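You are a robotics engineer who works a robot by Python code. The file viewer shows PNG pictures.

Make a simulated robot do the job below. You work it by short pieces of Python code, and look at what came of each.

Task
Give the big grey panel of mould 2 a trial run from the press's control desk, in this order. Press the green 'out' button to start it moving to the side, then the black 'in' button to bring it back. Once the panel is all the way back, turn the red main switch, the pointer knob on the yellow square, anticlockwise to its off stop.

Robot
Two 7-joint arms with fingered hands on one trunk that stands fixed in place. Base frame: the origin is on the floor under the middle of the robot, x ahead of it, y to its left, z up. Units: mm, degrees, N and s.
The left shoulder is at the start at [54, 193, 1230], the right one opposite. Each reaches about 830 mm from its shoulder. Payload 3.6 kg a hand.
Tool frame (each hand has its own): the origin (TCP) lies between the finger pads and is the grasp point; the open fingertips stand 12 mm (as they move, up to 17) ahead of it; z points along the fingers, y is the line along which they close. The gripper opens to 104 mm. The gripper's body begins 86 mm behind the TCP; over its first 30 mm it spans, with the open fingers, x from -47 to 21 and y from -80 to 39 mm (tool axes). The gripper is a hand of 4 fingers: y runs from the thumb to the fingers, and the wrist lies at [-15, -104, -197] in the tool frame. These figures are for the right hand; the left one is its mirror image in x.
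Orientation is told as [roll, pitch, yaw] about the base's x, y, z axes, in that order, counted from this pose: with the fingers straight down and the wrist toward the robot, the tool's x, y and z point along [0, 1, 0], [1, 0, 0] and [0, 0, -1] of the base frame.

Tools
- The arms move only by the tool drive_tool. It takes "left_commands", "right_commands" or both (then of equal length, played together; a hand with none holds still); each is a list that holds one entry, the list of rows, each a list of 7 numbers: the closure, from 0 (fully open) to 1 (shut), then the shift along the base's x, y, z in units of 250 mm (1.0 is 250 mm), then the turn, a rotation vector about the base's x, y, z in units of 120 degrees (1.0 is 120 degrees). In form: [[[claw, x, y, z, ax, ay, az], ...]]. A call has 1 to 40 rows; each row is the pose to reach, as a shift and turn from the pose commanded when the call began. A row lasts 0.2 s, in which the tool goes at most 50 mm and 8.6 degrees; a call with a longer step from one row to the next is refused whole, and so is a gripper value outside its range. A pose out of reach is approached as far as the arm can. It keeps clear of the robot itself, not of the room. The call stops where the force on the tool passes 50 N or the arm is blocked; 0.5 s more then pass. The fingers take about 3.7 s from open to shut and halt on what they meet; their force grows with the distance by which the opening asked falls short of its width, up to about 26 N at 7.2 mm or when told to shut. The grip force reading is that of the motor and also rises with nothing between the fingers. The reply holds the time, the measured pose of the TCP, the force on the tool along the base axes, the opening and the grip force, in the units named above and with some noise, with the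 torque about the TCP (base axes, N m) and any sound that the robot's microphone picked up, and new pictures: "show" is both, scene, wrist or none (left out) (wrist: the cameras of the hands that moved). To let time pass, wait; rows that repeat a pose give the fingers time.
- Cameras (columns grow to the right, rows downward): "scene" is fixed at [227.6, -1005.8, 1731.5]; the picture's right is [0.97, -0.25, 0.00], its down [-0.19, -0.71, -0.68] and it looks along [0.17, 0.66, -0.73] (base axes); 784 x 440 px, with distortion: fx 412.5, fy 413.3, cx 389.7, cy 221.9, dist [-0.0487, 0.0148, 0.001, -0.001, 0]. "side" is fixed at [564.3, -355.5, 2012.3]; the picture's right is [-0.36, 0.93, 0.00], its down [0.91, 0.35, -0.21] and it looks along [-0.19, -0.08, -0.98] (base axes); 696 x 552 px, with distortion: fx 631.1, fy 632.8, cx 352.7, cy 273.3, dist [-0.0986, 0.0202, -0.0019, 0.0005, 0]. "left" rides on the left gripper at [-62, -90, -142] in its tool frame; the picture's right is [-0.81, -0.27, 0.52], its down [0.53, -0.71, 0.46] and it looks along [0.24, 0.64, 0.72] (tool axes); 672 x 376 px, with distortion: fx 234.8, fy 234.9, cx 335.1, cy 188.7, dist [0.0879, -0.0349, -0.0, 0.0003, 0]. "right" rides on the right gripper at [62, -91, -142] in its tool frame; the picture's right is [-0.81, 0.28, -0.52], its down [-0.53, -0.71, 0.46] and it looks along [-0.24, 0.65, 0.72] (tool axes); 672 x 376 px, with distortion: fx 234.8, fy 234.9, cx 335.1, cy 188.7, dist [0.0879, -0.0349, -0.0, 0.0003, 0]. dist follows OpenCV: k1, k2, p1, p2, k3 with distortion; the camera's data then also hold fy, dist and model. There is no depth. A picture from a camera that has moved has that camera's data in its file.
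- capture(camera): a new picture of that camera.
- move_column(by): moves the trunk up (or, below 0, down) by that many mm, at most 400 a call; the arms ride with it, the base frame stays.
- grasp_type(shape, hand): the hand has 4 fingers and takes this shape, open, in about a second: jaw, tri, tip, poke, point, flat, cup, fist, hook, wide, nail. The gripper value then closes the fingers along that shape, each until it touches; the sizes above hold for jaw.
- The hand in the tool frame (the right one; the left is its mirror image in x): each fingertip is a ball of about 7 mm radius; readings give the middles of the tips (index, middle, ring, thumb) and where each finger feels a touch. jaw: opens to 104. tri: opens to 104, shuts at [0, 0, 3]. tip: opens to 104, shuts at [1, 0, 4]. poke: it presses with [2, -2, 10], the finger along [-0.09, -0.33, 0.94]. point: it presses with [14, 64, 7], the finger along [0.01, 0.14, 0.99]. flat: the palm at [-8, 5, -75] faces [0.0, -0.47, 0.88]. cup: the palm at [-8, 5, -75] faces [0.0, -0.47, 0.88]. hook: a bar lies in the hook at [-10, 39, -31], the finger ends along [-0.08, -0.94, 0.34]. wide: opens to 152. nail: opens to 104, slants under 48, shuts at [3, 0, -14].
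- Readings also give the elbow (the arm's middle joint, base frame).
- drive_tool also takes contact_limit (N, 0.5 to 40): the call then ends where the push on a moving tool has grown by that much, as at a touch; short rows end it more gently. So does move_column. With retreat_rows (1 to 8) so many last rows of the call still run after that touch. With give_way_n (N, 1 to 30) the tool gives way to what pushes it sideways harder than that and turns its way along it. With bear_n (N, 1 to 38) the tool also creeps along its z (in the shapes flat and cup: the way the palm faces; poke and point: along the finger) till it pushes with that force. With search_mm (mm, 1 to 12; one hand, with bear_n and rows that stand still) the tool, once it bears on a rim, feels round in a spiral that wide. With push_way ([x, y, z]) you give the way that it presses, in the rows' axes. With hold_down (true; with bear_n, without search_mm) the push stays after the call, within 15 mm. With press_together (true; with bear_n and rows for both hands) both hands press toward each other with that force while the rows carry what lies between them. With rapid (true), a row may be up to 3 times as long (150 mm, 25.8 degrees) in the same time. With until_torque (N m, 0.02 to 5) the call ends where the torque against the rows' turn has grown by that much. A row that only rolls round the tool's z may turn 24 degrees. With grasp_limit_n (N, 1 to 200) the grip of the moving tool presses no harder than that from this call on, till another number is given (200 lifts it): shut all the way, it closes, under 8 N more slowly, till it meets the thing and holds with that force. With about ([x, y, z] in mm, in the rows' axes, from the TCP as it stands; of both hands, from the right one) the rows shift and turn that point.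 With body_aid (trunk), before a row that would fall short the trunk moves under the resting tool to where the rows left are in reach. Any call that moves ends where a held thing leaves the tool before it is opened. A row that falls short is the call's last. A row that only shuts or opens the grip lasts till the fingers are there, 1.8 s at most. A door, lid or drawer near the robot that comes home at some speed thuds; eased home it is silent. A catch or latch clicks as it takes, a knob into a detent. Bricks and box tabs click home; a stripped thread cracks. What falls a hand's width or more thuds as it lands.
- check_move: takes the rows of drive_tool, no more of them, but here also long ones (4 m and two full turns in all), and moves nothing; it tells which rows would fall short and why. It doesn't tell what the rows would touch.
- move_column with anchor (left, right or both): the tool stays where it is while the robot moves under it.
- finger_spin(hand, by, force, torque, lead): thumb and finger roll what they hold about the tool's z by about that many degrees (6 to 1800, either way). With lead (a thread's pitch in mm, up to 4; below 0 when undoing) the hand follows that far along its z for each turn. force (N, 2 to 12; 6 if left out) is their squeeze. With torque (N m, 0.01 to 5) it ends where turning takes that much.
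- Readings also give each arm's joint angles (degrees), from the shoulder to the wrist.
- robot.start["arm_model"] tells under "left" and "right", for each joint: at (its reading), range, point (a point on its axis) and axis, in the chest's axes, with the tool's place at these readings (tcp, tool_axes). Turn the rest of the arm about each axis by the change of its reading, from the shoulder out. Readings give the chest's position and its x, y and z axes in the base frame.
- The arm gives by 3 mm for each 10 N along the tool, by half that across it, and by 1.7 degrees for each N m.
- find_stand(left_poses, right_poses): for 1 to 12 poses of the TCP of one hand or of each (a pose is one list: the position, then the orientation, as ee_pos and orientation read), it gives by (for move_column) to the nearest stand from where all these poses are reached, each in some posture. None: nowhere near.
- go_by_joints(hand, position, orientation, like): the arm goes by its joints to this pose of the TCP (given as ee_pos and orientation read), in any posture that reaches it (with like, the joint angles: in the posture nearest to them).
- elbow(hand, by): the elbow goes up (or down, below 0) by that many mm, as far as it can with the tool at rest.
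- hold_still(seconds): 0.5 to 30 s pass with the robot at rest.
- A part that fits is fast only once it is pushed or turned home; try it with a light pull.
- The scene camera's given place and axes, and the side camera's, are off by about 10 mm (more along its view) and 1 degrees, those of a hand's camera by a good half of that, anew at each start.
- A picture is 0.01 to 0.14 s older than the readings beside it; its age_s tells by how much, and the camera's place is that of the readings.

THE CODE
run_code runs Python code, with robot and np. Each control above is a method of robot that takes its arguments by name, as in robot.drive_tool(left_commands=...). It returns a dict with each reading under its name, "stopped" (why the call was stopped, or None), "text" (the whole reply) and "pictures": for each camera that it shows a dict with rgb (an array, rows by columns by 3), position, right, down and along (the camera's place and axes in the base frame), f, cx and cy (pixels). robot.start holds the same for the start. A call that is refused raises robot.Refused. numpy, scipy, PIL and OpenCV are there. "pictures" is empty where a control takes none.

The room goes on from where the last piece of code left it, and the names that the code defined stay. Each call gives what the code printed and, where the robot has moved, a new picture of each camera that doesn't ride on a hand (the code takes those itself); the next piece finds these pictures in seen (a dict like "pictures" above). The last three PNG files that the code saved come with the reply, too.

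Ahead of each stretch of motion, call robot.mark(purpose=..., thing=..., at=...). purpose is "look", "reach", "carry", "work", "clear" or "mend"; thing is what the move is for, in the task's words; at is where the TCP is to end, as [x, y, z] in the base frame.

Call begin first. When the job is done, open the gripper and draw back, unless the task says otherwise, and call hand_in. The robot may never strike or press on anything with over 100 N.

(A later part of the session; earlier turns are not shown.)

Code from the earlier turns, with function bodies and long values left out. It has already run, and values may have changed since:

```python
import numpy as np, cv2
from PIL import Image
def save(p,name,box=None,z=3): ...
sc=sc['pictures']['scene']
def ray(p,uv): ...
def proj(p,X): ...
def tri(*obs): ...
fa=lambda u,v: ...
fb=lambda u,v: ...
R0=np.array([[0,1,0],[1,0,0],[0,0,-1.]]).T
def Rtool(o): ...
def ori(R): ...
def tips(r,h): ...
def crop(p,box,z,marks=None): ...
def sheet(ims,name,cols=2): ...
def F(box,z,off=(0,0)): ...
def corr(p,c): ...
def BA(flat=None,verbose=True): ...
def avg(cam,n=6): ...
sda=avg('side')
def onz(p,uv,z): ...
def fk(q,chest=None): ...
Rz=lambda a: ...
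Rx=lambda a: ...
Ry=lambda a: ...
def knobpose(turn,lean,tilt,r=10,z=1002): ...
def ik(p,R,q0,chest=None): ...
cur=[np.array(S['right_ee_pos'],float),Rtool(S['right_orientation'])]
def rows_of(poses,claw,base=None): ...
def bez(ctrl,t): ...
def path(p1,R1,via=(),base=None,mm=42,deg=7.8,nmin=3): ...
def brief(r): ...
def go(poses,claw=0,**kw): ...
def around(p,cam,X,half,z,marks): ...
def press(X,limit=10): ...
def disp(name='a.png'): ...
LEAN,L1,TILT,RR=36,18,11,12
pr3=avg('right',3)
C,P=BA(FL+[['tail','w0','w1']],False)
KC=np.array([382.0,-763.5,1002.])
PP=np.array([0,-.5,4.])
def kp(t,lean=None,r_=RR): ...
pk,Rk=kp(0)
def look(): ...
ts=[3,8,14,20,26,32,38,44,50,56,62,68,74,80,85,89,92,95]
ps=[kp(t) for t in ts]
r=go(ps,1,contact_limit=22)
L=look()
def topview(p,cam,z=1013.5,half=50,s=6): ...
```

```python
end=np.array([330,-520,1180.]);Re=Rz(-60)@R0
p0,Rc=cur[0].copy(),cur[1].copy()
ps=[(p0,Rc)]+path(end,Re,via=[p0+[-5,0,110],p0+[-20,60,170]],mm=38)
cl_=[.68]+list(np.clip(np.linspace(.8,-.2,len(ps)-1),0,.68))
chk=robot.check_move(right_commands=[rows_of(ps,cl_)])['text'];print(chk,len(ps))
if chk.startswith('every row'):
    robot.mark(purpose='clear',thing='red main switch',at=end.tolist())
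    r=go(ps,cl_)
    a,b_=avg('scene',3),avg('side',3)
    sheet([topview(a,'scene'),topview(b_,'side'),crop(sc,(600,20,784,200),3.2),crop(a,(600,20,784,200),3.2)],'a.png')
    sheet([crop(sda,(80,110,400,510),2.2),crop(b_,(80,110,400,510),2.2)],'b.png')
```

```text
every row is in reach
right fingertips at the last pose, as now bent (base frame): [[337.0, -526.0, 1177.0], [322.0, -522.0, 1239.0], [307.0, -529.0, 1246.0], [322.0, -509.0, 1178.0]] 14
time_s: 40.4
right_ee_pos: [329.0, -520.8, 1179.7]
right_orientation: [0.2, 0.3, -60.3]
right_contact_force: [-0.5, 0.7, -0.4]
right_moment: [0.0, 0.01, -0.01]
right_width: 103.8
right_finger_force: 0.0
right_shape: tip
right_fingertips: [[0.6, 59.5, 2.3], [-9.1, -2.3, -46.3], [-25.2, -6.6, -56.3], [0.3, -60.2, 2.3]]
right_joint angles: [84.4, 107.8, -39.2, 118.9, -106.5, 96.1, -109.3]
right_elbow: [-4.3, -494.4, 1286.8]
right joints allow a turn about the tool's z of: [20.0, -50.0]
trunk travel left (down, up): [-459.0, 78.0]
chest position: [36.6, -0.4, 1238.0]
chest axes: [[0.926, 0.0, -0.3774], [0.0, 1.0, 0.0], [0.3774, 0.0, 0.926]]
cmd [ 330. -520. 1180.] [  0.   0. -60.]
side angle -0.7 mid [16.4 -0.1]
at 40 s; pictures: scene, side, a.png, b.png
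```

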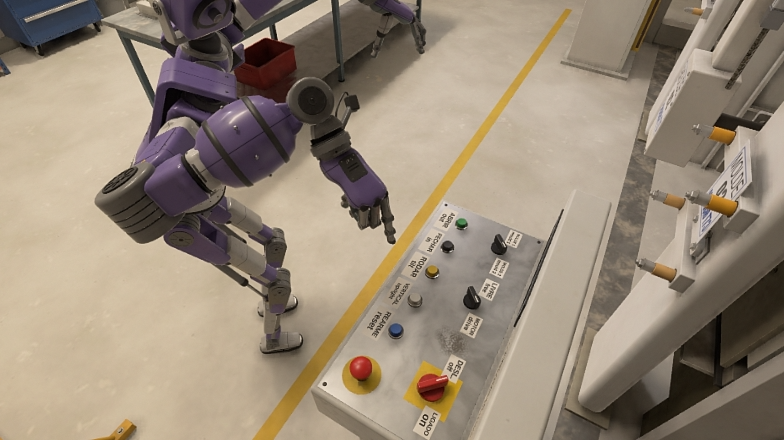

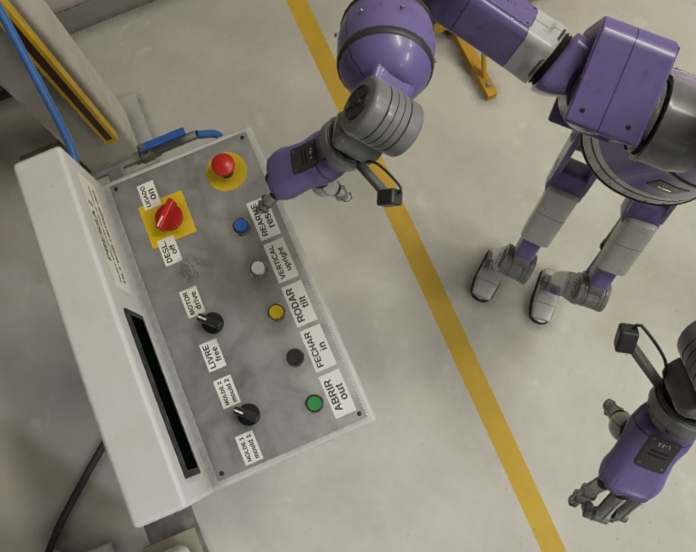

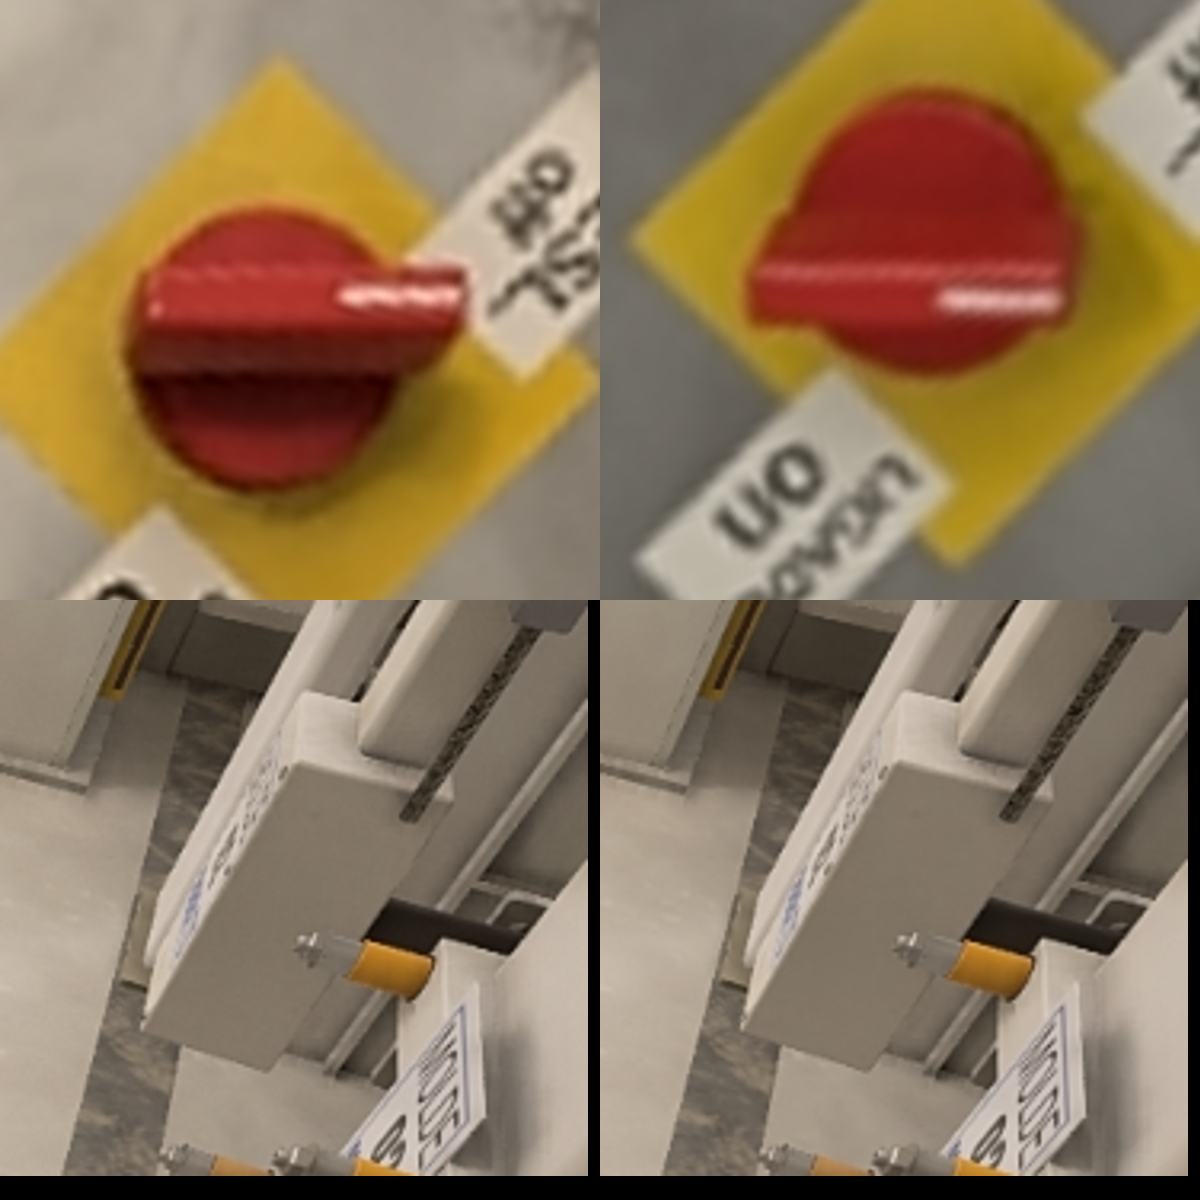

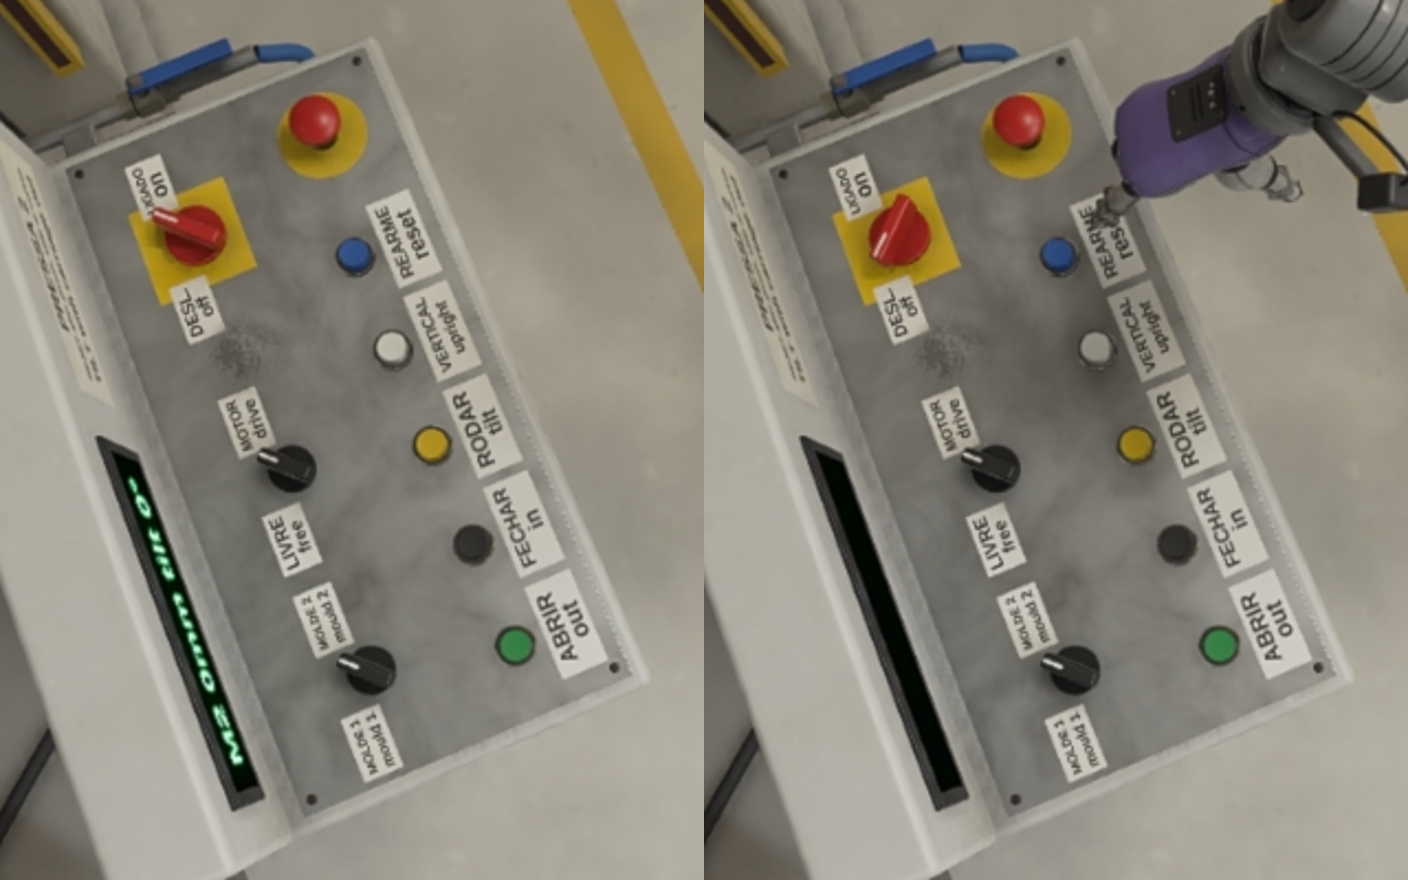

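Request:
hand_in()

```text
Handed in.
```

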